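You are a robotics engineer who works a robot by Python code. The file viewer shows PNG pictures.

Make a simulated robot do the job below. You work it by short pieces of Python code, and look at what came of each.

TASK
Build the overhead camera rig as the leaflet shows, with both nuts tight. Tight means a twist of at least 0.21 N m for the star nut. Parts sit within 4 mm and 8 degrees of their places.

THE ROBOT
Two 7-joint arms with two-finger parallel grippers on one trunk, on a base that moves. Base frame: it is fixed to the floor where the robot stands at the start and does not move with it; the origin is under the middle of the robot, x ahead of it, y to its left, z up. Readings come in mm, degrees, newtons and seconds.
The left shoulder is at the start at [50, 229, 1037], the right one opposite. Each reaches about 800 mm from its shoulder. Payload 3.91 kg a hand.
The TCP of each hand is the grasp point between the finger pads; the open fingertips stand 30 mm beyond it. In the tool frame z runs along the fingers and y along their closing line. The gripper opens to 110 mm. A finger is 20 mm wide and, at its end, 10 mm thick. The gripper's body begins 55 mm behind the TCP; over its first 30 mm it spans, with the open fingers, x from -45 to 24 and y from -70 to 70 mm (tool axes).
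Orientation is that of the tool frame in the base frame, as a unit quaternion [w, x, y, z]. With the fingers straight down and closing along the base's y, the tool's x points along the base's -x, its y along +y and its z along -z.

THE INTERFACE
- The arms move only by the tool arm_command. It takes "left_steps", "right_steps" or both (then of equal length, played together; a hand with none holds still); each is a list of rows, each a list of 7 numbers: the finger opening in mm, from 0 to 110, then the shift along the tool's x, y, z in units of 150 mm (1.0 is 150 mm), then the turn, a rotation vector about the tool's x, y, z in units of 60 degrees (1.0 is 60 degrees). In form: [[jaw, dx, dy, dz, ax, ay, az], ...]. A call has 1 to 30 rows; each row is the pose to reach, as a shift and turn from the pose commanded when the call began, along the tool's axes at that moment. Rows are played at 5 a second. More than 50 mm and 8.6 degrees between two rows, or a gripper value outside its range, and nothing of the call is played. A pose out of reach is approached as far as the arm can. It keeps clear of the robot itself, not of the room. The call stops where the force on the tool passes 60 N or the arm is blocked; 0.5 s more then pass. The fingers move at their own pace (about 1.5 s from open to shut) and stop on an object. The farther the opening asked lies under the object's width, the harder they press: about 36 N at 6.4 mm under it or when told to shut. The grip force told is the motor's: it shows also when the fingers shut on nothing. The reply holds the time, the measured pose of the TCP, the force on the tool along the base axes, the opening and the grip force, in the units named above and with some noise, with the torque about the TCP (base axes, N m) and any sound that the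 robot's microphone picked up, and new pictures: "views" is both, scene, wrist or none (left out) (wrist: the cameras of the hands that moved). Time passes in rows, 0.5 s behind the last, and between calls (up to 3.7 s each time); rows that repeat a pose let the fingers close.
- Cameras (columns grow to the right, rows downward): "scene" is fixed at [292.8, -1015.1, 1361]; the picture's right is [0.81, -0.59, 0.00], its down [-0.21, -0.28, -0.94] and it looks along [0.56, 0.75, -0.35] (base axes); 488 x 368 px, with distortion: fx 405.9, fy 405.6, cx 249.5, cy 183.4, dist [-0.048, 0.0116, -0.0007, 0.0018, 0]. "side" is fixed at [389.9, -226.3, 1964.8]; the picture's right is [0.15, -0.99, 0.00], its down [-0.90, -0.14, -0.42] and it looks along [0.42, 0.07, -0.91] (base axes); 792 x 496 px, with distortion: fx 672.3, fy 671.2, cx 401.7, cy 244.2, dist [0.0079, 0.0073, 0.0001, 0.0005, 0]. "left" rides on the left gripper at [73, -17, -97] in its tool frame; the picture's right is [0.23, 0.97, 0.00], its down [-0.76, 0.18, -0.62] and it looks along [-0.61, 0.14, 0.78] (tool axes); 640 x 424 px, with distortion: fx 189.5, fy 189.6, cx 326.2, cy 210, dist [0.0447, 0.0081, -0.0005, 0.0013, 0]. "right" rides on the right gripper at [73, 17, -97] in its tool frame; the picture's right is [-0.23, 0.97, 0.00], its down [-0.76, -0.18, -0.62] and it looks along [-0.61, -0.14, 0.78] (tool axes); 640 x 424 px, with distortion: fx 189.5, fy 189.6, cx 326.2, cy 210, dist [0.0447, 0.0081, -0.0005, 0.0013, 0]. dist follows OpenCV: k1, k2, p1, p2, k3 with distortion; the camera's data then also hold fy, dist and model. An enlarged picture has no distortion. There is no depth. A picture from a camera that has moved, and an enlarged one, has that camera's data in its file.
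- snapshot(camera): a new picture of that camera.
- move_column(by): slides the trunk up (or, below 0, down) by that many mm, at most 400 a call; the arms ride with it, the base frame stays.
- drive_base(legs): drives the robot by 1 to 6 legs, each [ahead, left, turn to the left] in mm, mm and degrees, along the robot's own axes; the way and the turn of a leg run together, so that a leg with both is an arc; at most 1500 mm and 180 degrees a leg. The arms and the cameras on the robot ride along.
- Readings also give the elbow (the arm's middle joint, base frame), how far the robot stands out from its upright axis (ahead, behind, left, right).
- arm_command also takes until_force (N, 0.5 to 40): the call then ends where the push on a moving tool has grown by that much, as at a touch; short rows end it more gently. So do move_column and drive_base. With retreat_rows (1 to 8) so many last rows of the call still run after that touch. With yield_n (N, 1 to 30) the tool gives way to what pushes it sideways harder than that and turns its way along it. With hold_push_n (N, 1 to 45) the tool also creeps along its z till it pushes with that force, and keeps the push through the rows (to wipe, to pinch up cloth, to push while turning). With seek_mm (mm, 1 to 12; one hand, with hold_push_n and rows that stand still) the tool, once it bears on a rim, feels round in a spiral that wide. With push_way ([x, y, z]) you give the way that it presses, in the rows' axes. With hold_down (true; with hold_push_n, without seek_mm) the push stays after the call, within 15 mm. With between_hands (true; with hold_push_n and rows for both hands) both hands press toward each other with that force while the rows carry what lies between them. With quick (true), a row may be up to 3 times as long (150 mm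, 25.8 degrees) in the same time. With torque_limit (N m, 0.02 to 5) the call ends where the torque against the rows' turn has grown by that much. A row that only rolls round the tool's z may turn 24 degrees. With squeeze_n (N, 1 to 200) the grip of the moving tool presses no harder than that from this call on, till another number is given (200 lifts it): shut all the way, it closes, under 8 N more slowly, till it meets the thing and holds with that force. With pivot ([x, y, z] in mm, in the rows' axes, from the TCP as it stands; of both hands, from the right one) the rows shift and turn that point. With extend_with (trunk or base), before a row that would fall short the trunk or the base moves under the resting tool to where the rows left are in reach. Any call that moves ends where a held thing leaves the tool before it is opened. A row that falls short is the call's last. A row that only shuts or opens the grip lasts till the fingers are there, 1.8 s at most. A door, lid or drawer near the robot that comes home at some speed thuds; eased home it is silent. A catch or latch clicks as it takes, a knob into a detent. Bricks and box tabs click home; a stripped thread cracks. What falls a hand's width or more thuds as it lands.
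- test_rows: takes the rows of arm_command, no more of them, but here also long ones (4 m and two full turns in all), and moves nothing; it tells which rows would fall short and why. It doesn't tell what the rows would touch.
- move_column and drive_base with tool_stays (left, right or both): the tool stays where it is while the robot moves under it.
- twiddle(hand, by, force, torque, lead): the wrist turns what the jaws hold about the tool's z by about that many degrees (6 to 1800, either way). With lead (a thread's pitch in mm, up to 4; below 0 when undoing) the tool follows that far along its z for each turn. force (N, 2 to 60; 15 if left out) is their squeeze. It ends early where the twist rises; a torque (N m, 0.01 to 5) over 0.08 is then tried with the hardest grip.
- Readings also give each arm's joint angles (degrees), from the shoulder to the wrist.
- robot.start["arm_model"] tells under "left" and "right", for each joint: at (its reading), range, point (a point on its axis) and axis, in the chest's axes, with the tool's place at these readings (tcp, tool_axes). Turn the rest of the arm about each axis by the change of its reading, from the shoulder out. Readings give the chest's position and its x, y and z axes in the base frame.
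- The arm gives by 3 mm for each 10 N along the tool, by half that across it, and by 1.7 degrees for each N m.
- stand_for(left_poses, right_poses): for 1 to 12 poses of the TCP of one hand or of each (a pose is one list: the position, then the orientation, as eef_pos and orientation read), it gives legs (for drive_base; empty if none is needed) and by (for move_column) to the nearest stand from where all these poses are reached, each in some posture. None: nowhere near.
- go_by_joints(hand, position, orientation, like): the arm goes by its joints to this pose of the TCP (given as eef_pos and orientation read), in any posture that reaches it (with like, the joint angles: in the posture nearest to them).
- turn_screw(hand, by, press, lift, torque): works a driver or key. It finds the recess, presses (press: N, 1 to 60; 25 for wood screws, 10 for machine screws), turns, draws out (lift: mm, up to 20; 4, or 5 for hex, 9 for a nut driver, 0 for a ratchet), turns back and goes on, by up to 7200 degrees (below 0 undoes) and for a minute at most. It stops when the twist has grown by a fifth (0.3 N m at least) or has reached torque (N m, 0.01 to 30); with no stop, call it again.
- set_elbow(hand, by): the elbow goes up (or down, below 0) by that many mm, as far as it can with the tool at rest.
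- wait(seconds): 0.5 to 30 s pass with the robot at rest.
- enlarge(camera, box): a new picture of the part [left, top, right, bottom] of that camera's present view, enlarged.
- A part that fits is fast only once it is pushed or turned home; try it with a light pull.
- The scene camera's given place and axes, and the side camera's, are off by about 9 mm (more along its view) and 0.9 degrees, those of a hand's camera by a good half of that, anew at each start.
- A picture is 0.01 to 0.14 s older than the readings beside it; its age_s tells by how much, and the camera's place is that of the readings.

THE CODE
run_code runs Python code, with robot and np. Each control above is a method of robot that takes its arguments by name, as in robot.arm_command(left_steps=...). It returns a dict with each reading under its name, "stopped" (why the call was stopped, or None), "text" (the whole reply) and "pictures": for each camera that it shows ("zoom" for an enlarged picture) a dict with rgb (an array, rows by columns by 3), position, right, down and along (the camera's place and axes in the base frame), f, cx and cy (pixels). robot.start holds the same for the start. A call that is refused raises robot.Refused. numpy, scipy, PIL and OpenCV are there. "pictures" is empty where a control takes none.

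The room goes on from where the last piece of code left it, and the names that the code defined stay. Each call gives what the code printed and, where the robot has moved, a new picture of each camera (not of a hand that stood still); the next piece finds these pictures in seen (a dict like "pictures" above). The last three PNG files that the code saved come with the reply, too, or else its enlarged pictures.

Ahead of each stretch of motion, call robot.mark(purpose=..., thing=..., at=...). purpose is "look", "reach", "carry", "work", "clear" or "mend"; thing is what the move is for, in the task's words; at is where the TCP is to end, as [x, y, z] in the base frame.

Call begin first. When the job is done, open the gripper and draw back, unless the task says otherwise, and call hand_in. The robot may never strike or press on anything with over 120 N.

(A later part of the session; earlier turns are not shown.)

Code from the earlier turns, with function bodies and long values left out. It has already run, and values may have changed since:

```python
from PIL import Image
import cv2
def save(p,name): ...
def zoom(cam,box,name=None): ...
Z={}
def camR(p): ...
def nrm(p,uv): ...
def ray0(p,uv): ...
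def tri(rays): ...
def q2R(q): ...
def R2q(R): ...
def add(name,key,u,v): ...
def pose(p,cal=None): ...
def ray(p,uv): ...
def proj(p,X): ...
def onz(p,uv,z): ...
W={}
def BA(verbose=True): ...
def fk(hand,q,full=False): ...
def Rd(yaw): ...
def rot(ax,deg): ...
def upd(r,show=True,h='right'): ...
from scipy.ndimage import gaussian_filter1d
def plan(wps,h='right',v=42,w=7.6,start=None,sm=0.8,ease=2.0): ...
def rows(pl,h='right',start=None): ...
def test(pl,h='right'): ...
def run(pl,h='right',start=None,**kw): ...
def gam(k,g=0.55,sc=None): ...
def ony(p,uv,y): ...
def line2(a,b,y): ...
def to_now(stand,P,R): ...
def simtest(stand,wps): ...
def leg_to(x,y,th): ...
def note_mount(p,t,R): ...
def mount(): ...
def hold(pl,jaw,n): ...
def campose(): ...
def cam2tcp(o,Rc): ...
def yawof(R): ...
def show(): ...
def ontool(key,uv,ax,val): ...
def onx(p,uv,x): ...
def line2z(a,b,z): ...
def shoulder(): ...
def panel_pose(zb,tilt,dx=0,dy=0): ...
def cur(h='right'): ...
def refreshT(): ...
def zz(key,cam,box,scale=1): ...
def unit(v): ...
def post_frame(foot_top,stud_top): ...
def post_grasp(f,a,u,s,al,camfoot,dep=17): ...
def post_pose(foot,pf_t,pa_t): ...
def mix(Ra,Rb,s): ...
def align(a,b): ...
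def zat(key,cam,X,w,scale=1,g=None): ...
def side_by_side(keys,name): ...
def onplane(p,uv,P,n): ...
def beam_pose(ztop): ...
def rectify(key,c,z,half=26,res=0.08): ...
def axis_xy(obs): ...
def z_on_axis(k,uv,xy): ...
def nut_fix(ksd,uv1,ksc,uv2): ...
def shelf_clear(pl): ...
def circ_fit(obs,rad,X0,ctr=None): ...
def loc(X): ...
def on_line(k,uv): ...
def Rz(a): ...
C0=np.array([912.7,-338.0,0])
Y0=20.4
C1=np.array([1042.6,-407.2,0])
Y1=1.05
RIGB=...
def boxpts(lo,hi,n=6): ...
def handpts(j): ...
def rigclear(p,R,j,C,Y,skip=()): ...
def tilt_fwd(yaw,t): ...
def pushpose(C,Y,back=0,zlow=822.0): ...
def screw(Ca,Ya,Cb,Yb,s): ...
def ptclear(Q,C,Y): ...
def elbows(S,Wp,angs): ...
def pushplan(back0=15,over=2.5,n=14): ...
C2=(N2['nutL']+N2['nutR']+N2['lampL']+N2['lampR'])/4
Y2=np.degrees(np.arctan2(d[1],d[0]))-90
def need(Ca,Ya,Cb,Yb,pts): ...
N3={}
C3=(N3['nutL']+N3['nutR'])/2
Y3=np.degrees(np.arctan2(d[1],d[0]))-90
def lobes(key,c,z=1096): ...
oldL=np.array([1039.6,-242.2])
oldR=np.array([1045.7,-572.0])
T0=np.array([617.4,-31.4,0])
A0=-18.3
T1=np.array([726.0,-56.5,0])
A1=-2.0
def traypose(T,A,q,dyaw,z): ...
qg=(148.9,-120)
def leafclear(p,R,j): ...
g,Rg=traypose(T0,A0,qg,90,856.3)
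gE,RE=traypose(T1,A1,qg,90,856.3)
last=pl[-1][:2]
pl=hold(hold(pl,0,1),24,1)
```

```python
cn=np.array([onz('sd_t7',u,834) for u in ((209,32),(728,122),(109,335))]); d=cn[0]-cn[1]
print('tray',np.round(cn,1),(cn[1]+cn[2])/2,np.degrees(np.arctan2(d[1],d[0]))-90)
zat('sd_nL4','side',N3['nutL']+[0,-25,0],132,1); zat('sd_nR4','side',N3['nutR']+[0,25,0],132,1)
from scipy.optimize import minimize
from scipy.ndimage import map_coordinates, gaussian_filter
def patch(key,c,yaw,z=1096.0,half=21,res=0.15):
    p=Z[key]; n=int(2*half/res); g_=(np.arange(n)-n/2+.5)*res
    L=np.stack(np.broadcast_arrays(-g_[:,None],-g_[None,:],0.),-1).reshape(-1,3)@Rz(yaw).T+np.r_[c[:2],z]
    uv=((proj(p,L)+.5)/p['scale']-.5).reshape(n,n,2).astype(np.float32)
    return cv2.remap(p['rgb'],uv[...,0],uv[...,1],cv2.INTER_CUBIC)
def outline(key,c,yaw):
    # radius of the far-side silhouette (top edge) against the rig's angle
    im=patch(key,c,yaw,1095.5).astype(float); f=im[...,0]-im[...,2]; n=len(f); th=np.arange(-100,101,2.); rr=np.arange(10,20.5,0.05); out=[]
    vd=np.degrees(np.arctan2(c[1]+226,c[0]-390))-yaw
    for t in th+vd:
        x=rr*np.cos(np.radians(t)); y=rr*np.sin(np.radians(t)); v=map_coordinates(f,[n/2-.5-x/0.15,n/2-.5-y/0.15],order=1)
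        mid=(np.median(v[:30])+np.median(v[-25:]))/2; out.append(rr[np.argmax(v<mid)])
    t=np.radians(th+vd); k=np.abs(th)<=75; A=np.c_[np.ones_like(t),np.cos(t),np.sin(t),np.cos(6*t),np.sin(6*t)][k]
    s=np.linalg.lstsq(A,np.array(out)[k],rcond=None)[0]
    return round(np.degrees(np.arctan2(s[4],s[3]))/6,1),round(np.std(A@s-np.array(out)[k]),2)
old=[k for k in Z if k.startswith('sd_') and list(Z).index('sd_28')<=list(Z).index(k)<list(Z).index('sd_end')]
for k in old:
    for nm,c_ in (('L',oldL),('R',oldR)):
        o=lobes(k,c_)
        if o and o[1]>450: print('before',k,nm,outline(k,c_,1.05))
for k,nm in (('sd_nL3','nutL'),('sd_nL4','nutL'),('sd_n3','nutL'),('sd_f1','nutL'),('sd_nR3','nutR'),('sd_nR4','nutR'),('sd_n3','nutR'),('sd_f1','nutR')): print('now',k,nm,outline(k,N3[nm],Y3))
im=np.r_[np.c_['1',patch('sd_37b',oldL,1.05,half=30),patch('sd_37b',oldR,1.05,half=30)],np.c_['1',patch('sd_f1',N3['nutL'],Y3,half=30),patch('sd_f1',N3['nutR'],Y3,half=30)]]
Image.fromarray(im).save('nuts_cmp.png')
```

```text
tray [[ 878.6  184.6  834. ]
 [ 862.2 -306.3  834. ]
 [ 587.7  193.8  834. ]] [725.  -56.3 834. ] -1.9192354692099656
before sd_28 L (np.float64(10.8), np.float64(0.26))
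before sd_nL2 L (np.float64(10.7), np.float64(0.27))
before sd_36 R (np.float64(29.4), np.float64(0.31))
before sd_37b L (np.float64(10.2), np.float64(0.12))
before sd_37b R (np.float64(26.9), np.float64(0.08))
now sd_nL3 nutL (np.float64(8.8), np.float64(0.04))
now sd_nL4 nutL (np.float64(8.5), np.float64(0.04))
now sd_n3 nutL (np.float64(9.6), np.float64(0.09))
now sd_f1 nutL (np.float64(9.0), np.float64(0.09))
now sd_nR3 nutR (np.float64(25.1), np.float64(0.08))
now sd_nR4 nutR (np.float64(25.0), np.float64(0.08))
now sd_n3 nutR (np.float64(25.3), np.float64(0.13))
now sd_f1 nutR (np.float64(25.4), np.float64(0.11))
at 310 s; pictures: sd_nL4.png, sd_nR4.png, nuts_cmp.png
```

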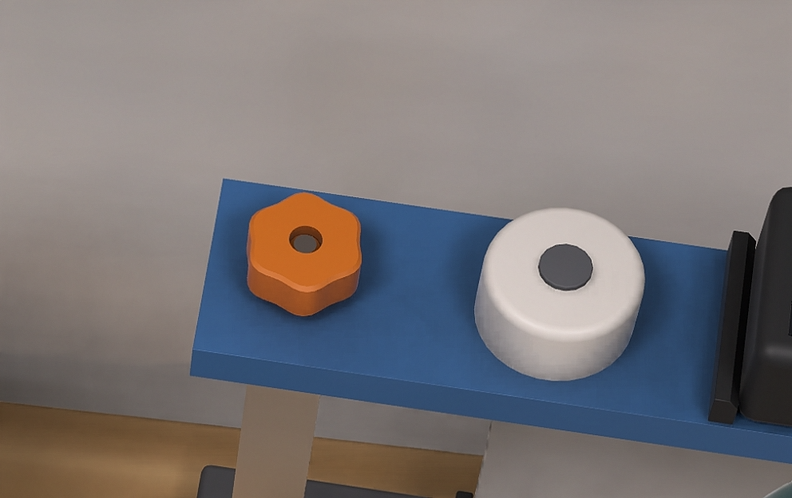

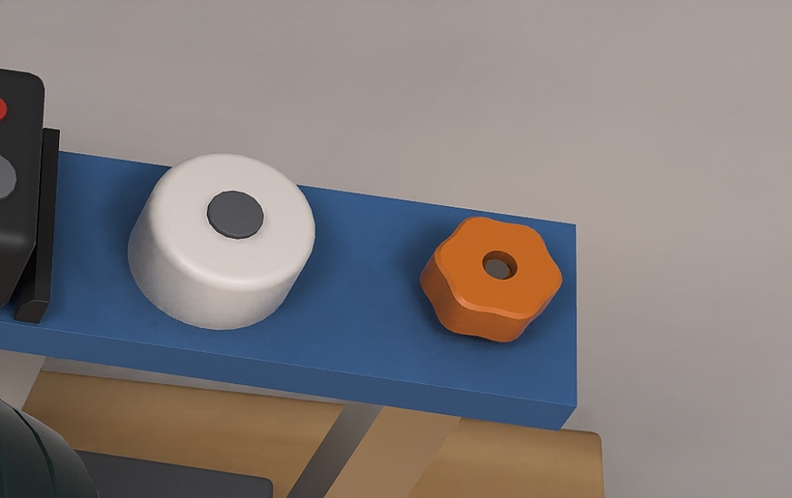

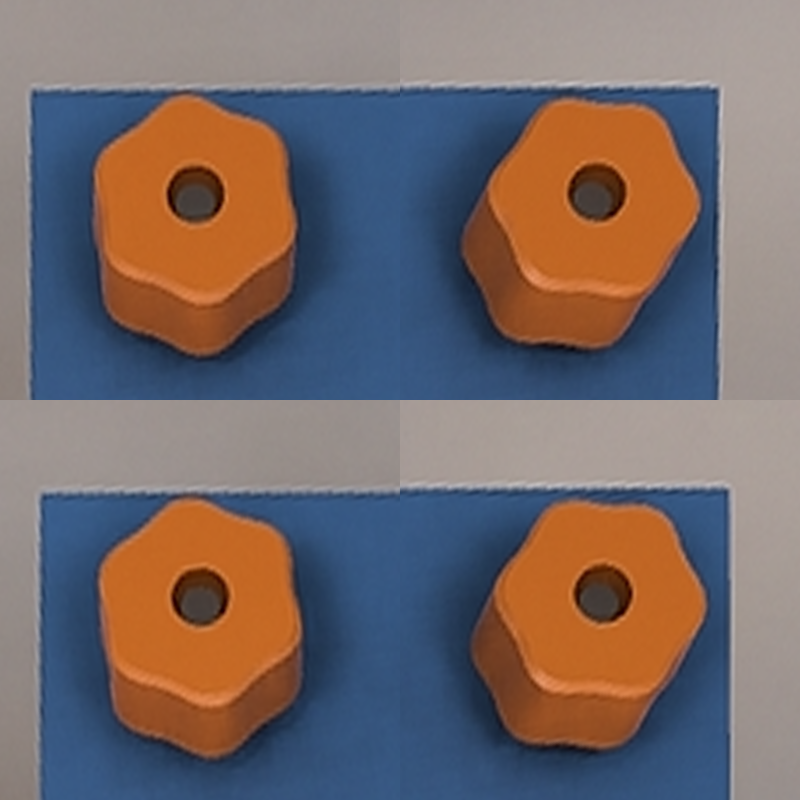

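```python
P,R=cur(); endp=np.array([760,-165,1000.])
robot.mark(purpose='clear',thing='tray and finished camera rig',at=endp.tolist())
pl=plan([(P+[0,0,50],R,28,20),(endp,R,90)],sm=0.6)
for p_,R_,j_ in pl: print(np.round(p_),round(j_),rigclear(p_,R_,j_,C3,Y3)[0],leafclear(p_,R_,j_))
if test(pl).startswith('every'):
    r=run(pl); show()
zz('sd_f2','side',[125,50,405,250],2)
zz('sd_f3','side',[425,80,725,268],2)
```

```text
[ 871. -181.  861.] 24 44.0 49
[ 871. -181.  876.] 26 44.3 56
[ 869. -181.  896.] 27 52.9 67
[ 853. -178.  920.] 37 76.0 90
[ 823. -174.  946.] 55 109.4 117
[ 792. -170.  973.] 72 144.3 144
[ 768. -166.  993.] 86 167.9 164
[ 760. -165. 1000.] 90 175.9 171
8 rows: every row is in reach
time_s: 312.4 | right_eef_pos: [758.1, -167.9, 1000.3] | right_orientation: [0.0, 0.719, 0.695, -0.002] | right_ft_force: [-0.2, 0.3, 0.6] | right_wrist_torque: [0.0, 0.01, -0.01] | right_finger_gap: 90.0 | right_finger_force: 0.1 | right_joint angles: [-8.2, 133.7, -33.4, 123.6, -60.9, 36.5, -0.5] | right_elbow: [736.0, -350.8, 1425.4] | right joints allow a turn about the tool's z of: [190.0, -180.0] | trunk travel left (down, up): [-445.0, 58.0] | robot x, y, heading: [261.3, -363.1, 79.6] | stands out: [479.0, 295.0, 496.0, 529.0] | chest position: [264.6, -361.1, 1224.3] | stops so far: 2, the hardest at 76 N
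TCP [ 758.3 -168.3 1000.5] yaw 87.98 z [-0.0038, -0.003, -1.0] gap 90.0
at 312 s; pictures: scene, right, side, sd_f2.png, sd_f3.png
```

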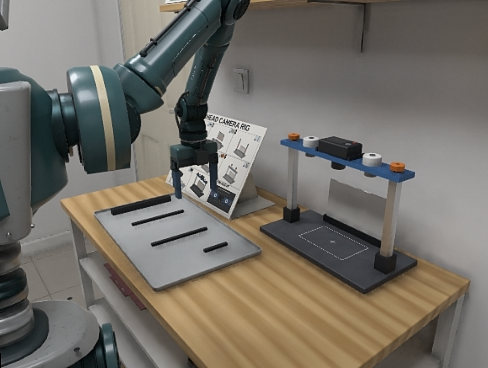

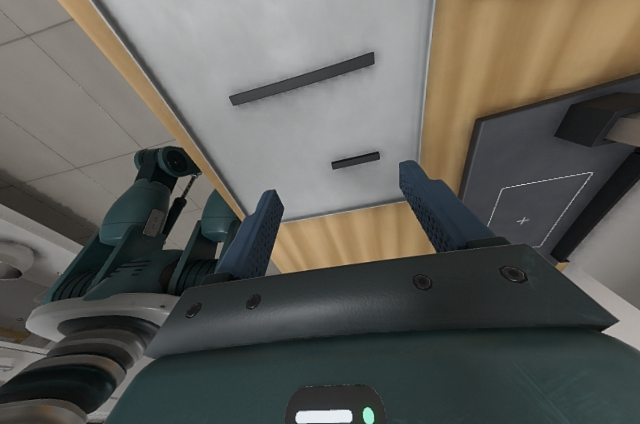

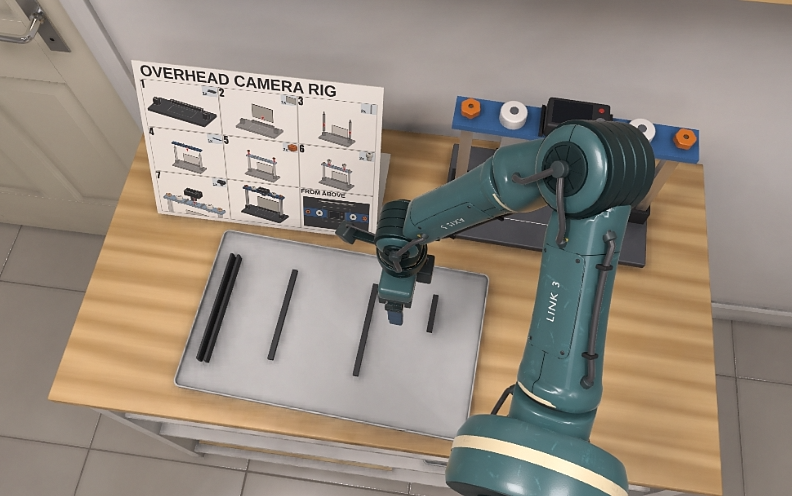

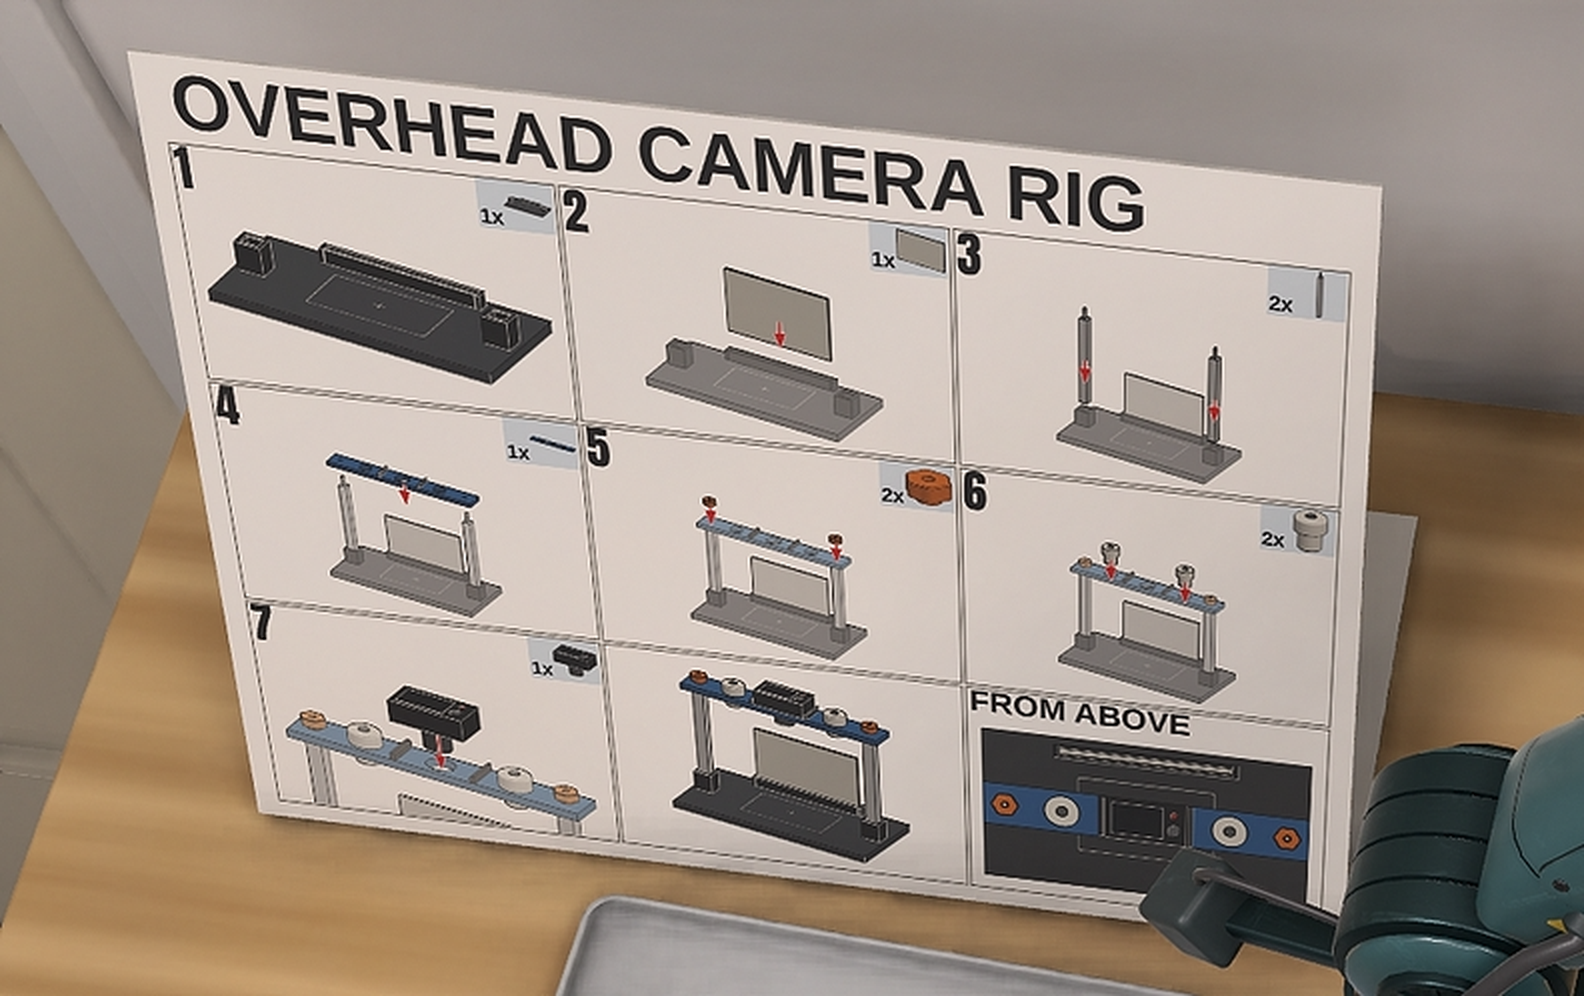

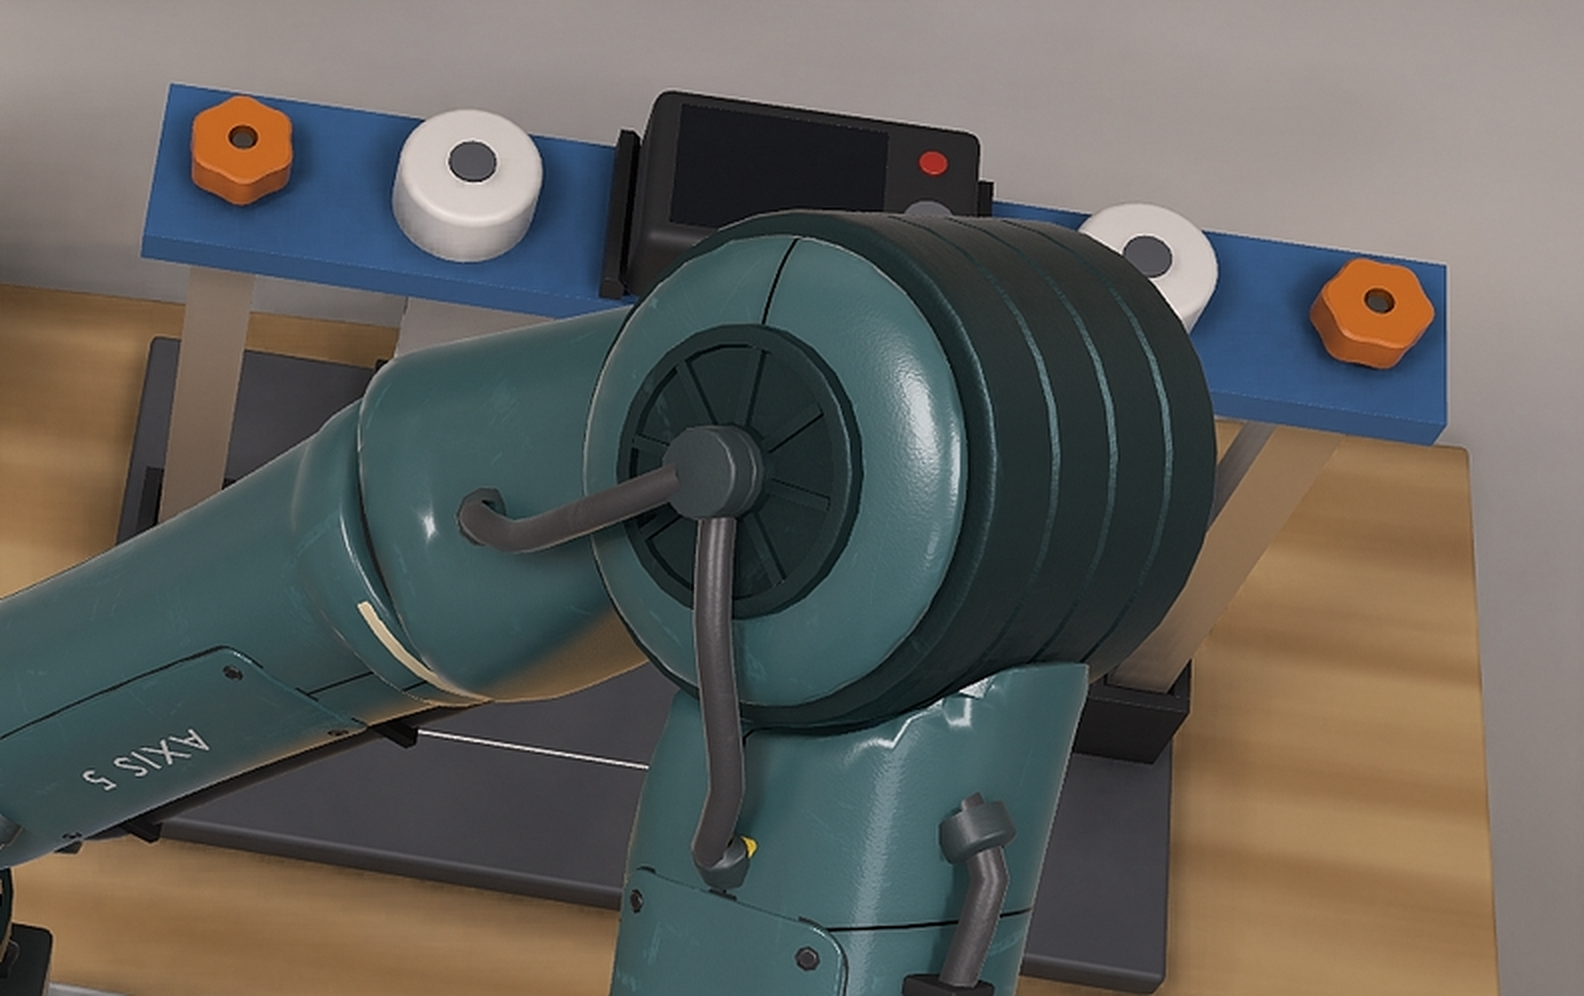

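```python
zz('sc_f4','scene',[240,125,460,291],3)
def onrigx(key,uv,x,C,Y):
    o,d=ray(key,uv); o=Rz(Y).T@(o-C); d=Rz(Y).T@d; return np.round(o+d*(x-o[0])/d[0],1)
slot=(W['wFL']+W['wNL']+W['wFR']+W['wNR'])/4; xs=(Rz(Y1).T@(slot-C1)); print('slot centre in rig',np.round(xs,1))
print('panel TL',onrigx('sc_f1',(597,362),xs[0],C3,Y3),'top',onrigx('sc_f1',(960,491),xs[0],C3,Y3),'left edge low',onrigx('sc_f1',(572,585),xs[0],C3,Y3))
print('earlier view',onrigx('sc_n2',(682,345),xs[0],C2,Y2),onrigx('sc_n2',(1117,456),xs[0],C2,Y2))
print('side: left edge',onrigx('sd_n3',(379,300),xs[0]-1.5,C3,Y3),'right edge',onrigx('sd_n3',(953,382),xs[0]-1.5,C3,Y3))
sc=[np.round(Rz(Y3).T@(onz('sd_f1',u,1111)-C3),1) for u in ((646,141),(868,171),(860,298),(633,267))]; print('screen',sc,np.degrees(np.arctan2(sc[0][0]-sc[1][0],sc[0][1]-sc[1][1])))
print('camera ends',[np.round(Rz(Y3).T@(onz('sd_f1',u,1107)-C3),1) for u in ((609,200),(965,250))])
print('leaflet',np.round(proj('sd_f2',W['leafTL'])),np.round(proj('sd_f2',W['leafTR'])),'seen (127,51) (1383,186)')
print('change since last picture',np.abs(Z['sc_f4']['rgb'][:,90:].astype(float)-Z['sc_f1']['rgb'][:,90:]).mean())
```

```text
slot centre in rig [ 80.9  -0.1 857.5]
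panel TL [ 80.9  94.4 970.4] top [ 80.9 -90.3 972.8] left edge low [ 80.9 100.2 863.3]
earlier view [ 80.9 100.8 967.4] [ 80.9 -98.6 967.7]
side: left edge [ 79.4 101.2 911.4] right edge [ 79.4 -97.6 913.2]
screen [array([  23.2,   40.2, 1111. ]), array([  23.8,  -19.8, 1111. ]), array([ -17.9,  -20.2, 1111. ]), array([ -18.6,   40.1, 1111. ])] -0.5729386976834873
camera ends [array([   5.1,   47.8, 1107. ]), array([   5.5,  -47.8, 1107. ])]
leaflet [[127.  50.]] [[1380.  189.]] seen (127,51) (1383,186)
change since last picture 2.326702959240648
at 312 s; pictures: sc_f4.png
```

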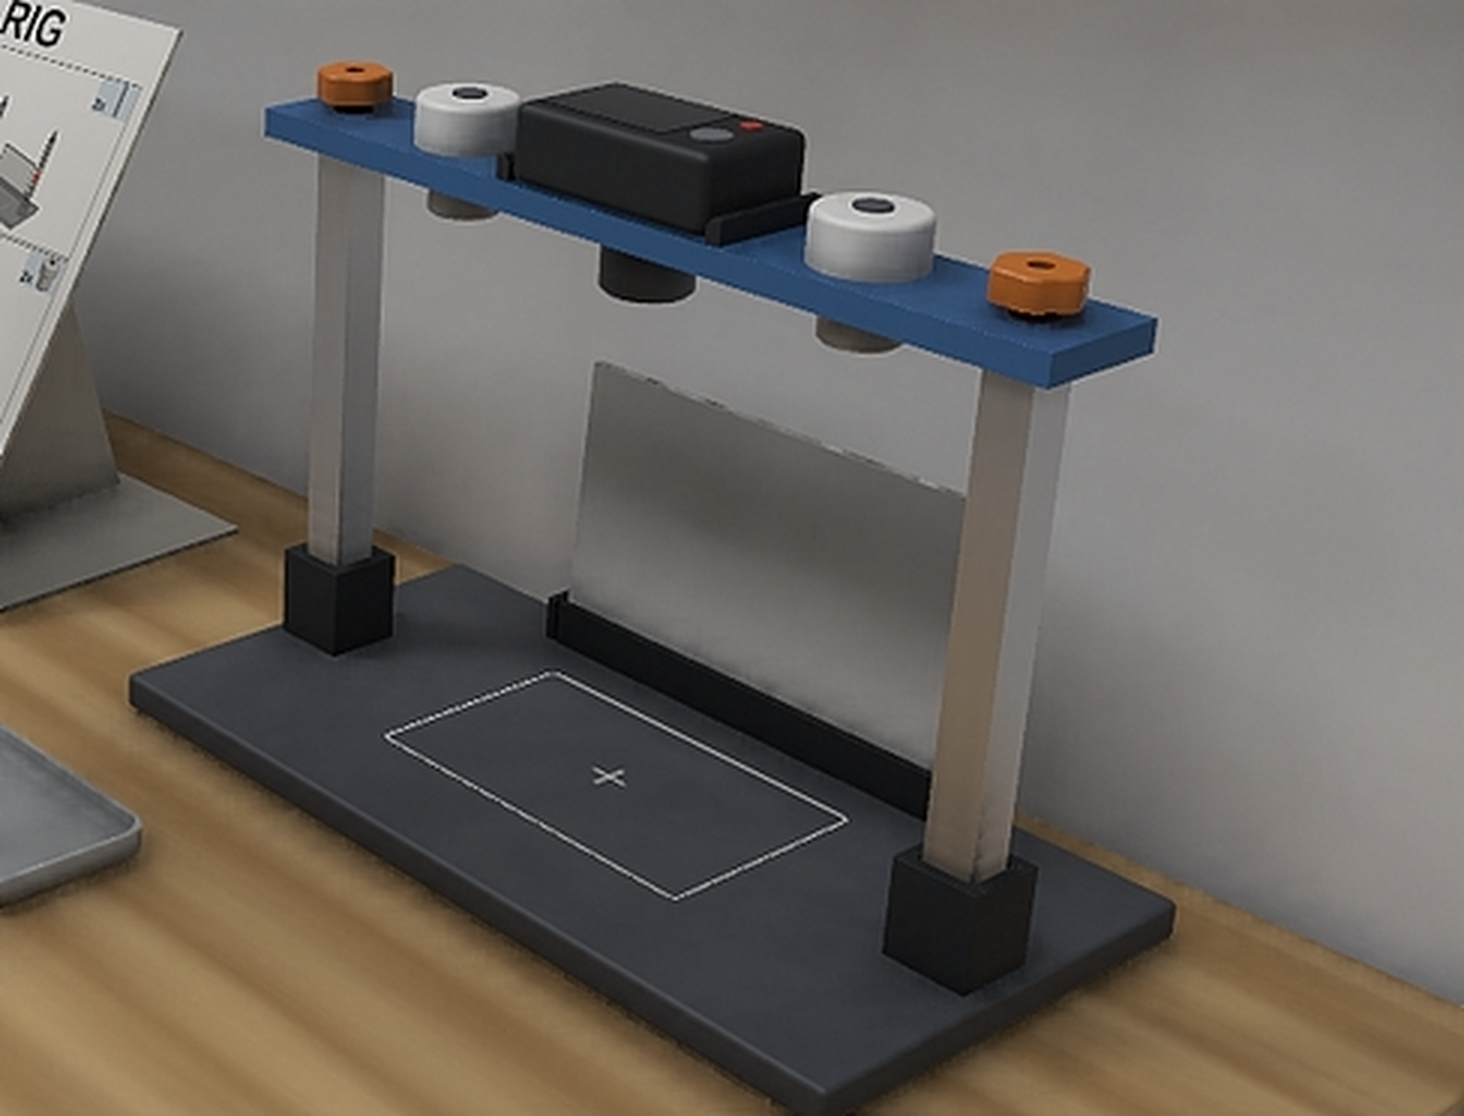

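```python
def torig(X,C,Y): return np.round(Rz(Y).T@(X-C),1)
for k,uvs,C,Y in (('sc_n1',((578,358),(1031,454)),C0,Y0),('sc_n2',((682,345),(1117,456)),C2,Y2),('sc_n3',((698,363),(1064,497)),C3,Y3),('sc_f4',((598,362),(963,494)),C3,Y3)):
    print(k,[torig(onz(k,u,966.8),C,Y) for u in uvs])
XT=C3+Rz(Y3)@np.array([81,70,915.])
zat('sc_f5','scene',XT,82,3,0.8)
for x in (79.4,82.4,86,89): print(x,np.round(proj('sc_f5',C3+Rz(Y3)@np.array([x,101,966.8]))),np.round(proj('sc_f5',C3+Rz(Y3)@np.array([x,101,860]))))
print([(k,Z[k]['rgb'].shape,np.round(proj(k,C1+Rz(Y1)@np.array([80.9,101,966.8]))/Z[k]['scale'])) for k in Z if k.startswith('sc_') and list(Z).index('sc_6')<=list(Z).index(k)<list(Z).index('sc_end') and (0<proj(k,C1+Rz(Y1)@np.array([80.9,101,966.8]))[0]/Z[k]['scale']).all() and (proj(k,C1+Rz(Y1)@np.array([80.9,101,966.8]))[0]/Z[k]['scale']<[488,368]).all()])
```

```text
sc_n1 [array([ 84.1, 101.5, 966.8]), array([ 84.4, -98.1, 966.8])]
sc_n2 [array([ 82.3, 101.7, 966.8]), array([ 83. , -97.7, 966.8])]
sc_n3 [array([ 87.5, 100. , 966.8]), array([ 89.5, -86. , 966.8])]
sc_f4 [array([ 88.6, 100.9, 966.8]), array([ 91.8, -84.3, 966.8])]
79.4 [[612. 205.]] [[572. 814.]]
82.4 [[625. 201.]] [[585. 810.]]
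86 [[641. 196.]] [[600. 804.]]
89 [[654. 192.]] [[613. 799.]]
Traceback (most recent call last):
  File "code123", line 7, in <module>
    print([(k,Z[k]['rgb'].shape,np.round(proj(k,C1+Rz(Y1)@np.array([80.9,101,966.8]))/Z[k]['scale'])) for k in Z if k.startswith('sc_') and list(Z).index('sc_6')<=list(Z).index(k)<list(Z).index('sc_end') and (0<proj(k,C1+Rz(Y1)@np.array([80.9,101,966.8]))[0]/Z[k]['scale']).all() and (proj(k,C1+Rz(Y1)@np.array([80.9,101,966.8]))[0]/Z[k]['scale']<[488,368]).all()])
                                                                                                                                                                                                                                                                   ~~~~^^^^^^^^^
KeyError: 'scale'
at 312 s; pictures: sc_f5.png
```

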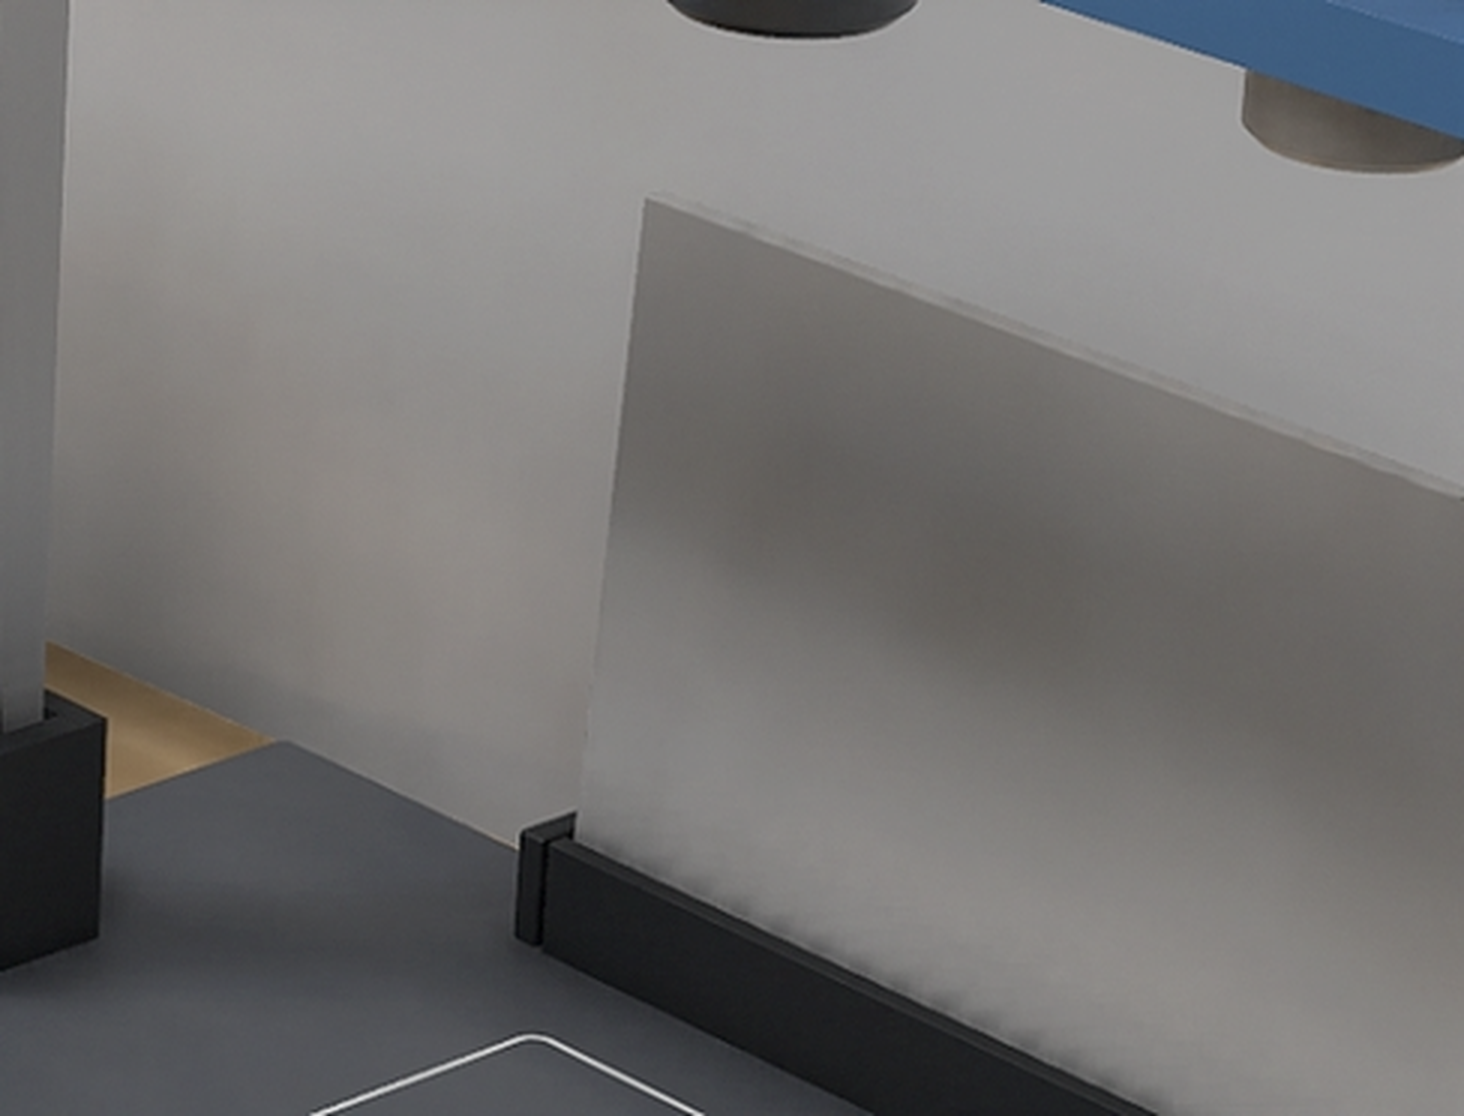

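```python
def panel_edge(key,C,Y,n=1,yl=100.5):
    p=Z[key]; s=p['scale']; G=p['rgb'].astype(float).mean(2)
    if n>1:
        for i in range(n-1):
            G=G+robot.enlarge(camera='scene',box=p['box_'])['pictures']['zoom']['rgb'].astype(float).mean(2)
        G/=n
    out=[]
    for z_ in np.arange(866,964,6.):
        u0,v0=(proj(key,C+Rz(Y)@np.array([82,yl,z_]))[0]+.5)/s-.5
        v=int(round(v0)); us=np.arange(int(u0)-14,int(u0)+15); row=G[v-1:v+2,us].mean(0); gr=np.abs(np.gradient(gaussian_filter1d(row,0.8))); i=np.argmax(gr[1:-1])+1
        du=0.5*(gr[i-1]-gr[i+1])/(gr[i-1]-2*gr[i]+gr[i+1]); u=us[i]+du
        o,d=ray(key,((u+.5)*s-.5,(v+.5)*s-.5)); o=Rz(Y).T@(o-C); d=Rz(Y).T@d; X=o+d*(yl-o[1])/d[1]
        out.append((X[2],X[0],gr[i]))
    out=np.array(out); k=out[:,2]>1.0; c_=np.polyfit(out[k,0],out[k,1],1,w=np.minimum(out[k,2],4))
    print('lean deg',round(np.degrees(c_[0]),2),'front face x at z 838/857/902/967:',np.round(np.polyval(c_,[838,857,902,967]),2),'n',k.sum(),'res',np.round(np.std(np.polyval(c_,out[k,0])-out[k,1]),2))
    return out
o=panel_edge('sc_f5',C3,Y3); print(np.round(o,1).tolist())
print('slot wall near-left top',torig(onz('sc_f5',(548,843),857.5),C3,Y3),'was',torig(W['wNL'],C1,Y1),'bottom',torig(onz('sc_f5',(543,946),838.3),C3,Y3),'was',torig(W['wbNL'],C1,Y1))
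print('cap',torig(onz('sc_f5',(521,831),857.5),C3,Y3))
print('top corners',torig(onz('sc_f5',(645,199),966.8),C3,Y3),torig(onz('sc_f5',(661,193),966.8),C3,Y3),torig(onz('sc_f5',(1460,498),966.8),C3,Y3))
print('lens bottom',onrigx('sc_f5',(800,38),-13,C3,Y3),'lamp bottom',onrigx('sc_f5',(1380,173),-11,C3,Y3))
for k,C,Y in (('sc_n1',C0,Y0),('sc_n2',C2,Y2),('sc_n3',C3,Y3),('sc_f4',C3,Y3)): 
    print(k,end=' '); panel_edge(k,C,Y)
```

```text
lean deg 3.43 front face x at z 838/857/902/967: [78.5 79.7 82.4 86.2] n 16 res 0.17
[[866.5, 80.2, 2.1], [872.2, 81.1, 1.7], [878.2, 80.6, 3.1], [885.7, 74.7, 0.6], [890.3, 81.7, 2.5], [896.1, 82.0, 4.8], [901.8, 82.4, 4.5], [908.0, 82.8, 6.7], [913.7, 83.2, 10.1], [919.5, 83.4, 13.0], [925.6, 83.8, 13.8], [931.3, 84.1, 15.1], [937.5, 84.5, 16.1], [943.1, 84.9, 14.1], [949.2, 85.1, 14.4], [955.3, 85.5, 15.0], [961.4, 85.9, 13.6]]
slot wall near-left top [ 72.2  99.1 857.5] was [ 72.   99.9 857.5] bottom [ 73.2  99.7 838.3] was [ 71.8  99.6 838.2]
cap [ 72.  105.1 857.5]
top corners [ 85.5  99.7 966.8] [ 89.6 100.1 966.8] [ 87.2 -57.2 966.8]
lens bottom [ -13.   -16.2 1045.7] lamp bottom [ -11.  -110.7 1053.1]
sc_n1 lean deg 0.32 front face x at z 838/857/902/967: [77.4 77.5 77.8 78.2] n 17 res 0.39
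sc_n2 lean deg 2.67 front face x at z 838/857/902/967: [74.  74.9 77.  80. ] n 17 res 11.12
sc_n3 lean deg 2.53 front face x at z 838/857/902/967: [79.5 80.4 82.3 85.2] n 16 res 1.3
sc_f4 lean deg 2.77 front face x at z 838/857/902/967: [79.1 80.  82.2 85.3] n 16 res 1.3
at 312 s; pictures: none, as the robot has not moved
```

```python
RIGB.update({'cam':([-27,-56,1079],[27,56,1111]),'lens':([-19,-19,1044],[19,19,1068]),'lL':([-25,73,1079],[25,123,1101]),'lR':([-25,-123,1079],[25,-73,1101]),'lLb':([-17,81,1051],[17,115,1068]),'lRb':([-17,-115,1051],[17,-81,1068]),'panel':([78,-101,838],[90,101,967])})
PHI=6; cs,sn=np.cos(np.radians(PHI)),np.sin(np.radians(PHI))
Rh=Rz(Y3)@np.array([[-sn,0,cs],[0,1,0],[-cs,0,-sn]])
def tippose(x,y,z):  # contact point: lower side of the fingers, 12 mm behind the tips
    return C3+Rz(Y3)@np.array([x,y,z])-Rh@np.array([10,0,18.])
P,R=cur()
pre=tippose(-75,50,980); over=tippose(87.8,50,974)
pl=plan([(pre,Rh,14),(tippose(40,50,978),Rh,14,36),(over,Rh,14,24)],w=8.2)
for p_,R_,j_ in pl: print(np.round(p_),round(j_),rigclear(p_,R_,j_,C3,Y3,skip=(('fA','panel'),('fB','panel'))),leafclear(p_,R_,j_))
test(pl)
```

```text
[ 761. -171. 1000.] 89 (np.float64(174.8), 'body', 'bar') 173
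[ 771. -180. 1000.] 85 (np.float64(166.1), 'body', 'bar') 170
[ 783. -192.  999.] 80 (np.float64(156.1), 'body', 'bar') 168
[ 795. -204.  999.] 74 (np.float64(147.6), 'body', 'bar') 166
[ 808. -216.  998.] 69 (np.float64(140.5), 'body', 'bar') 166
[ 820. -229.  998.] 64 (np.float64(134.9), 'body', 'bar') 167
[ 833. -241.  997.] 59 (np.float64(130.5), 'body', 'bar') 170
[ 845. -253.  996.] 54 (np.float64(127.0), 'body', 'bar') 173
[ 857. -265.  996.] 49 (np.float64(121.8), 'fA', 'pL') 176
[ 870. -277.  995.] 43 (np.float64(113.5), 'fA', 'pL') 176
[ 882. -289.  995.] 38 (np.float64(106.7), 'fA', 'pL') 178
[ 894. -301.  994.] 33 (np.float64(98.7), 'fA', 'lLb') 181
[ 907. -313.  993.] 28 (np.float64(89.9), 'fA', 'lLb') 185
[ 919. -325.  993.] 23 (np.float64(81.2), 'fA', 'lLb') 191
[ 934. -336.  992.] 17 (np.float64(71.2), 'fB', 'lens') 197
[ 956. -343.  992.] 14 (np.float64(55.4), 'fB', 'lens') 197
[ 987. -346.  991.] 14 (np.float64(47.6), 'fB', 'lens') 190
[1021. -347.  990.] 14 (np.float64(41.3), 'fB', 'lens') 185
[1052. -348.  989.] 14 (np.float64(11.0), 'body', 'lens') 184
[1079. -348.  988.] 14 (np.float64(4.7), 'body', 'lens') 184
[1097. -349.  986.] 14 (np.float64(4.1), 'body', 'lens') 185
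[1102. -349.  986.] 14 (np.float64(3.5), 'body', 'lens') 185
22 rows: right hand would fall short: row 20, 21, 22 (row 20: joint 1, 5 at its end (1 is at the shoulder); short by 19.0 mm and 1.0 degrees; another posture of the arm reaches the last pose; with extend_with the robot looks for a place from which the rows are in reach)
at 312 s; pictures: scene, side
```

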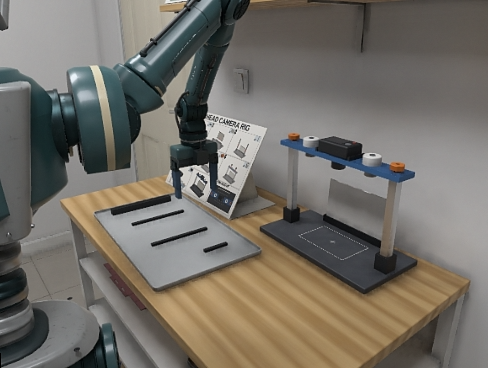

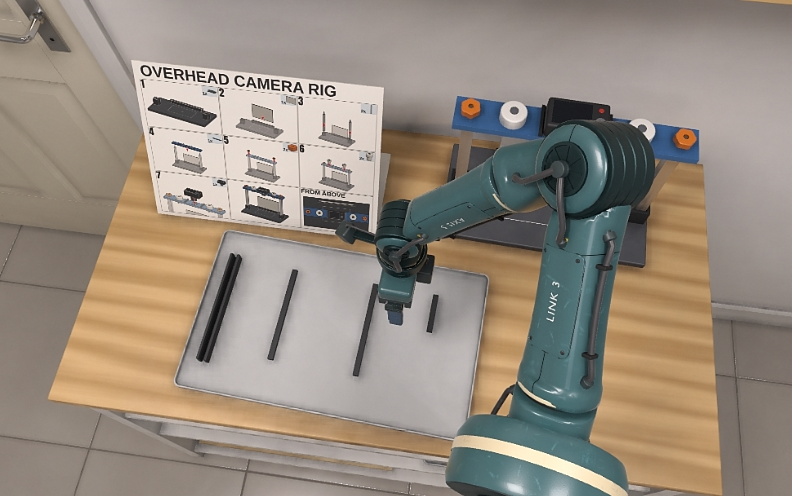

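```python
def Rlevel(hd,phi,roll=0):
    cs,sn=np.cos(np.radians(phi)),np.sin(np.radians(phi))
    return Rz(Y3+hd)@np.array([[-sn,0,cs],[0,1,0],[-cs,0,-sn]])@rot([0,0,1],roll)
def tipp(Rh,x,y,z): return C3+Rz(Y3)@np.array([x,y,z])-Rh@np.array([10,0,18.])
print([(j['range']) for j in robot.start['arm_model']['right']['joints']] if 'joints' in robot.start['arm_model']['right'] else robot.start['arm_model']['right'])
for hd in (0,-10,-20,-30):
    Rh=Rlevel(hd,1); yc=50+85*np.tan(np.radians(hd)); f=Rz(Y3+hd)@np.array([1,0,0.])
    over=tipp(Rh,87.8,yc,974)
    pl=plan([(over-165*f+[0,0,2],Rh,14),(over-45*f+[0,0,1],Rh,14,36),(over,Rh,14,24)],w=8.2)
    print(hd,round(yc),min(rigclear(*x,C3,Y3,skip=(('fA','panel'),('fB','panel'))) for x in pl),min(leafclear(*x) for x in pl))
    test(pl+[(over+25*f,Rh,14)])
```

```text
{'at': [102.84, 42.87, -67.82, 109.41, -69.12, 115.16, -106.87], 'range': [[-66.0, 170.0], [-23.0, 147.0], [-147.0, 147.0], [2.0, 144.0], [-164.0, 164.0], [-115.0, 115.0], [-172.0, 172.0]], 'point': [[50.0, -164.6, 0.0], [50.0, -229.0, 0.0], [116.5, -292.3, 15.2], [282.1, -426.3, 60.7], [324.3, -351.5, 107.9], [377.9, -174.8, 194.6], [377.9, -174.8, 139.6]], 'axis': [[0.0, -1.0, 0.0], [0.2223, 0.0, -0.975], [0.7146, -0.6803, 0.1629], [-0.4562, -0.2767, 0.8457], [0.2626, 0.8662, 0.4251], [-0.957, 0.29, 0.0001], [-0.0002, -0.0001, -1.0]], 'slides': [False, False, False, False, False, False, False], 'tcp': [377.9, -174.8, 4.6], 'tool_axes': [[-1.0, -0.0002, 0.0002], [-0.0002, 1.0, -0.0001], [-0.0002, -0.0001, -1.0]]}
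0 50 (np.float64(13.0), 'body', 'lens') 167
23 rows: right hand would fall short: row 20, 21, 22, 23 (row 20: joint 1, 5 at its end (1 is at the shoulder); short by 28.0 mm and 1.0 degrees; another posture of the arm reaches the last pose; with extend_with the robot looks for a place from which the rows are in reach)
-10 35 (np.float64(13.2), 'body', 'lens') 158
23 rows: every row is in reach
-20 19 (np.float64(13.2), 'body', 'lens') 137
22 rows: every row is in reach
-30 1 (np.float64(13.0), 'body', 'pL') 110
21 rows: every row is in reach
at 312 s; pictures: scene, side
```

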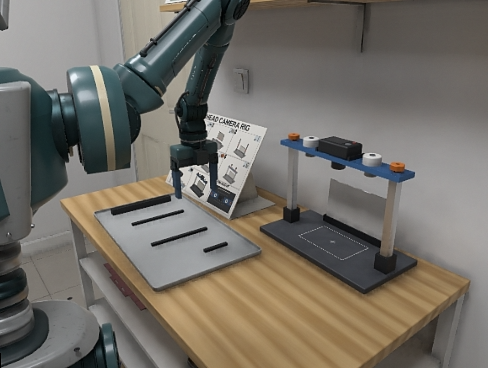

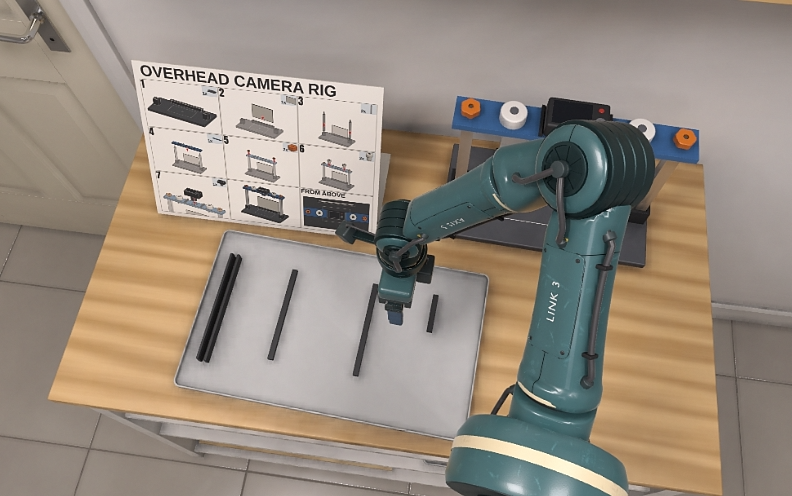

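```python
hd=-20; Rh=Rlevel(hd,1.5); yc=18; f=Rz(Y3+hd)@np.array([1,0,0.])
over=tipp(Rh,87.8,yc,973.5)
robot.mark(purpose='mend',thing='panel (tipped back in its slot; set it upright)',at=tipp(Rh,81,yc,967).tolist())
pl=plan([(over-175*f+[0,0,1],Rh,10),(over-95*f,Rh,10,32)],w=8.0)
print(min(rigclear(*x,C3,Y3) for x in pl),min(leafclear(*x) for x in pl))
if test(pl).startswith('every'):
    r=run(pl); show(); print(pl[-1][0],Rh[:,2])
zz('sc_g0','scene',[225,125,445,291],3)
```

```text
(np.float64(36.2), 'body', 'pL') 140
19 rows: every row is in reach
time_s: 316.4 | right_eef_pos: [1015.0, -337.8, 983.4] | right_orientation: [0.685, 0.135, 0.704, -0.131] | right_ft_force: [0.1, 0.3, 0.0] | right_wrist_torque: [0.01, 0.01, -0.01] | right_finger_gap: 10.0 | right_finger_force: 0.0 | right_joint angles: [-56.6, 117.4, -28.9, 99.8, -144.9, 85.1, -3.9] | right_elbow: [796.1, -284.1, 1285.5] | right joints allow a turn about the tool's z of: [190.0, -170.0] | trunk travel left (down, up): [-445.0, 58.0] | robot x, y, heading: [261.3, -363.1, 79.6] | stands out: [479.0, 295.0, 496.0, 767.0] | chest position: [264.3, -361.6, 1224.3] | stops so far: 2, the hardest at 76 N
TCP [1015.7 -338.3  983.2] yaw 157.38 z [0.9292, -0.3686, -0.0275] gap 10.0
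[1013.5 -340.   984. ] [ 0.9 -0.4 -0. ]
at 316 s; pictures: scene, right, side, sc_g0.png
```

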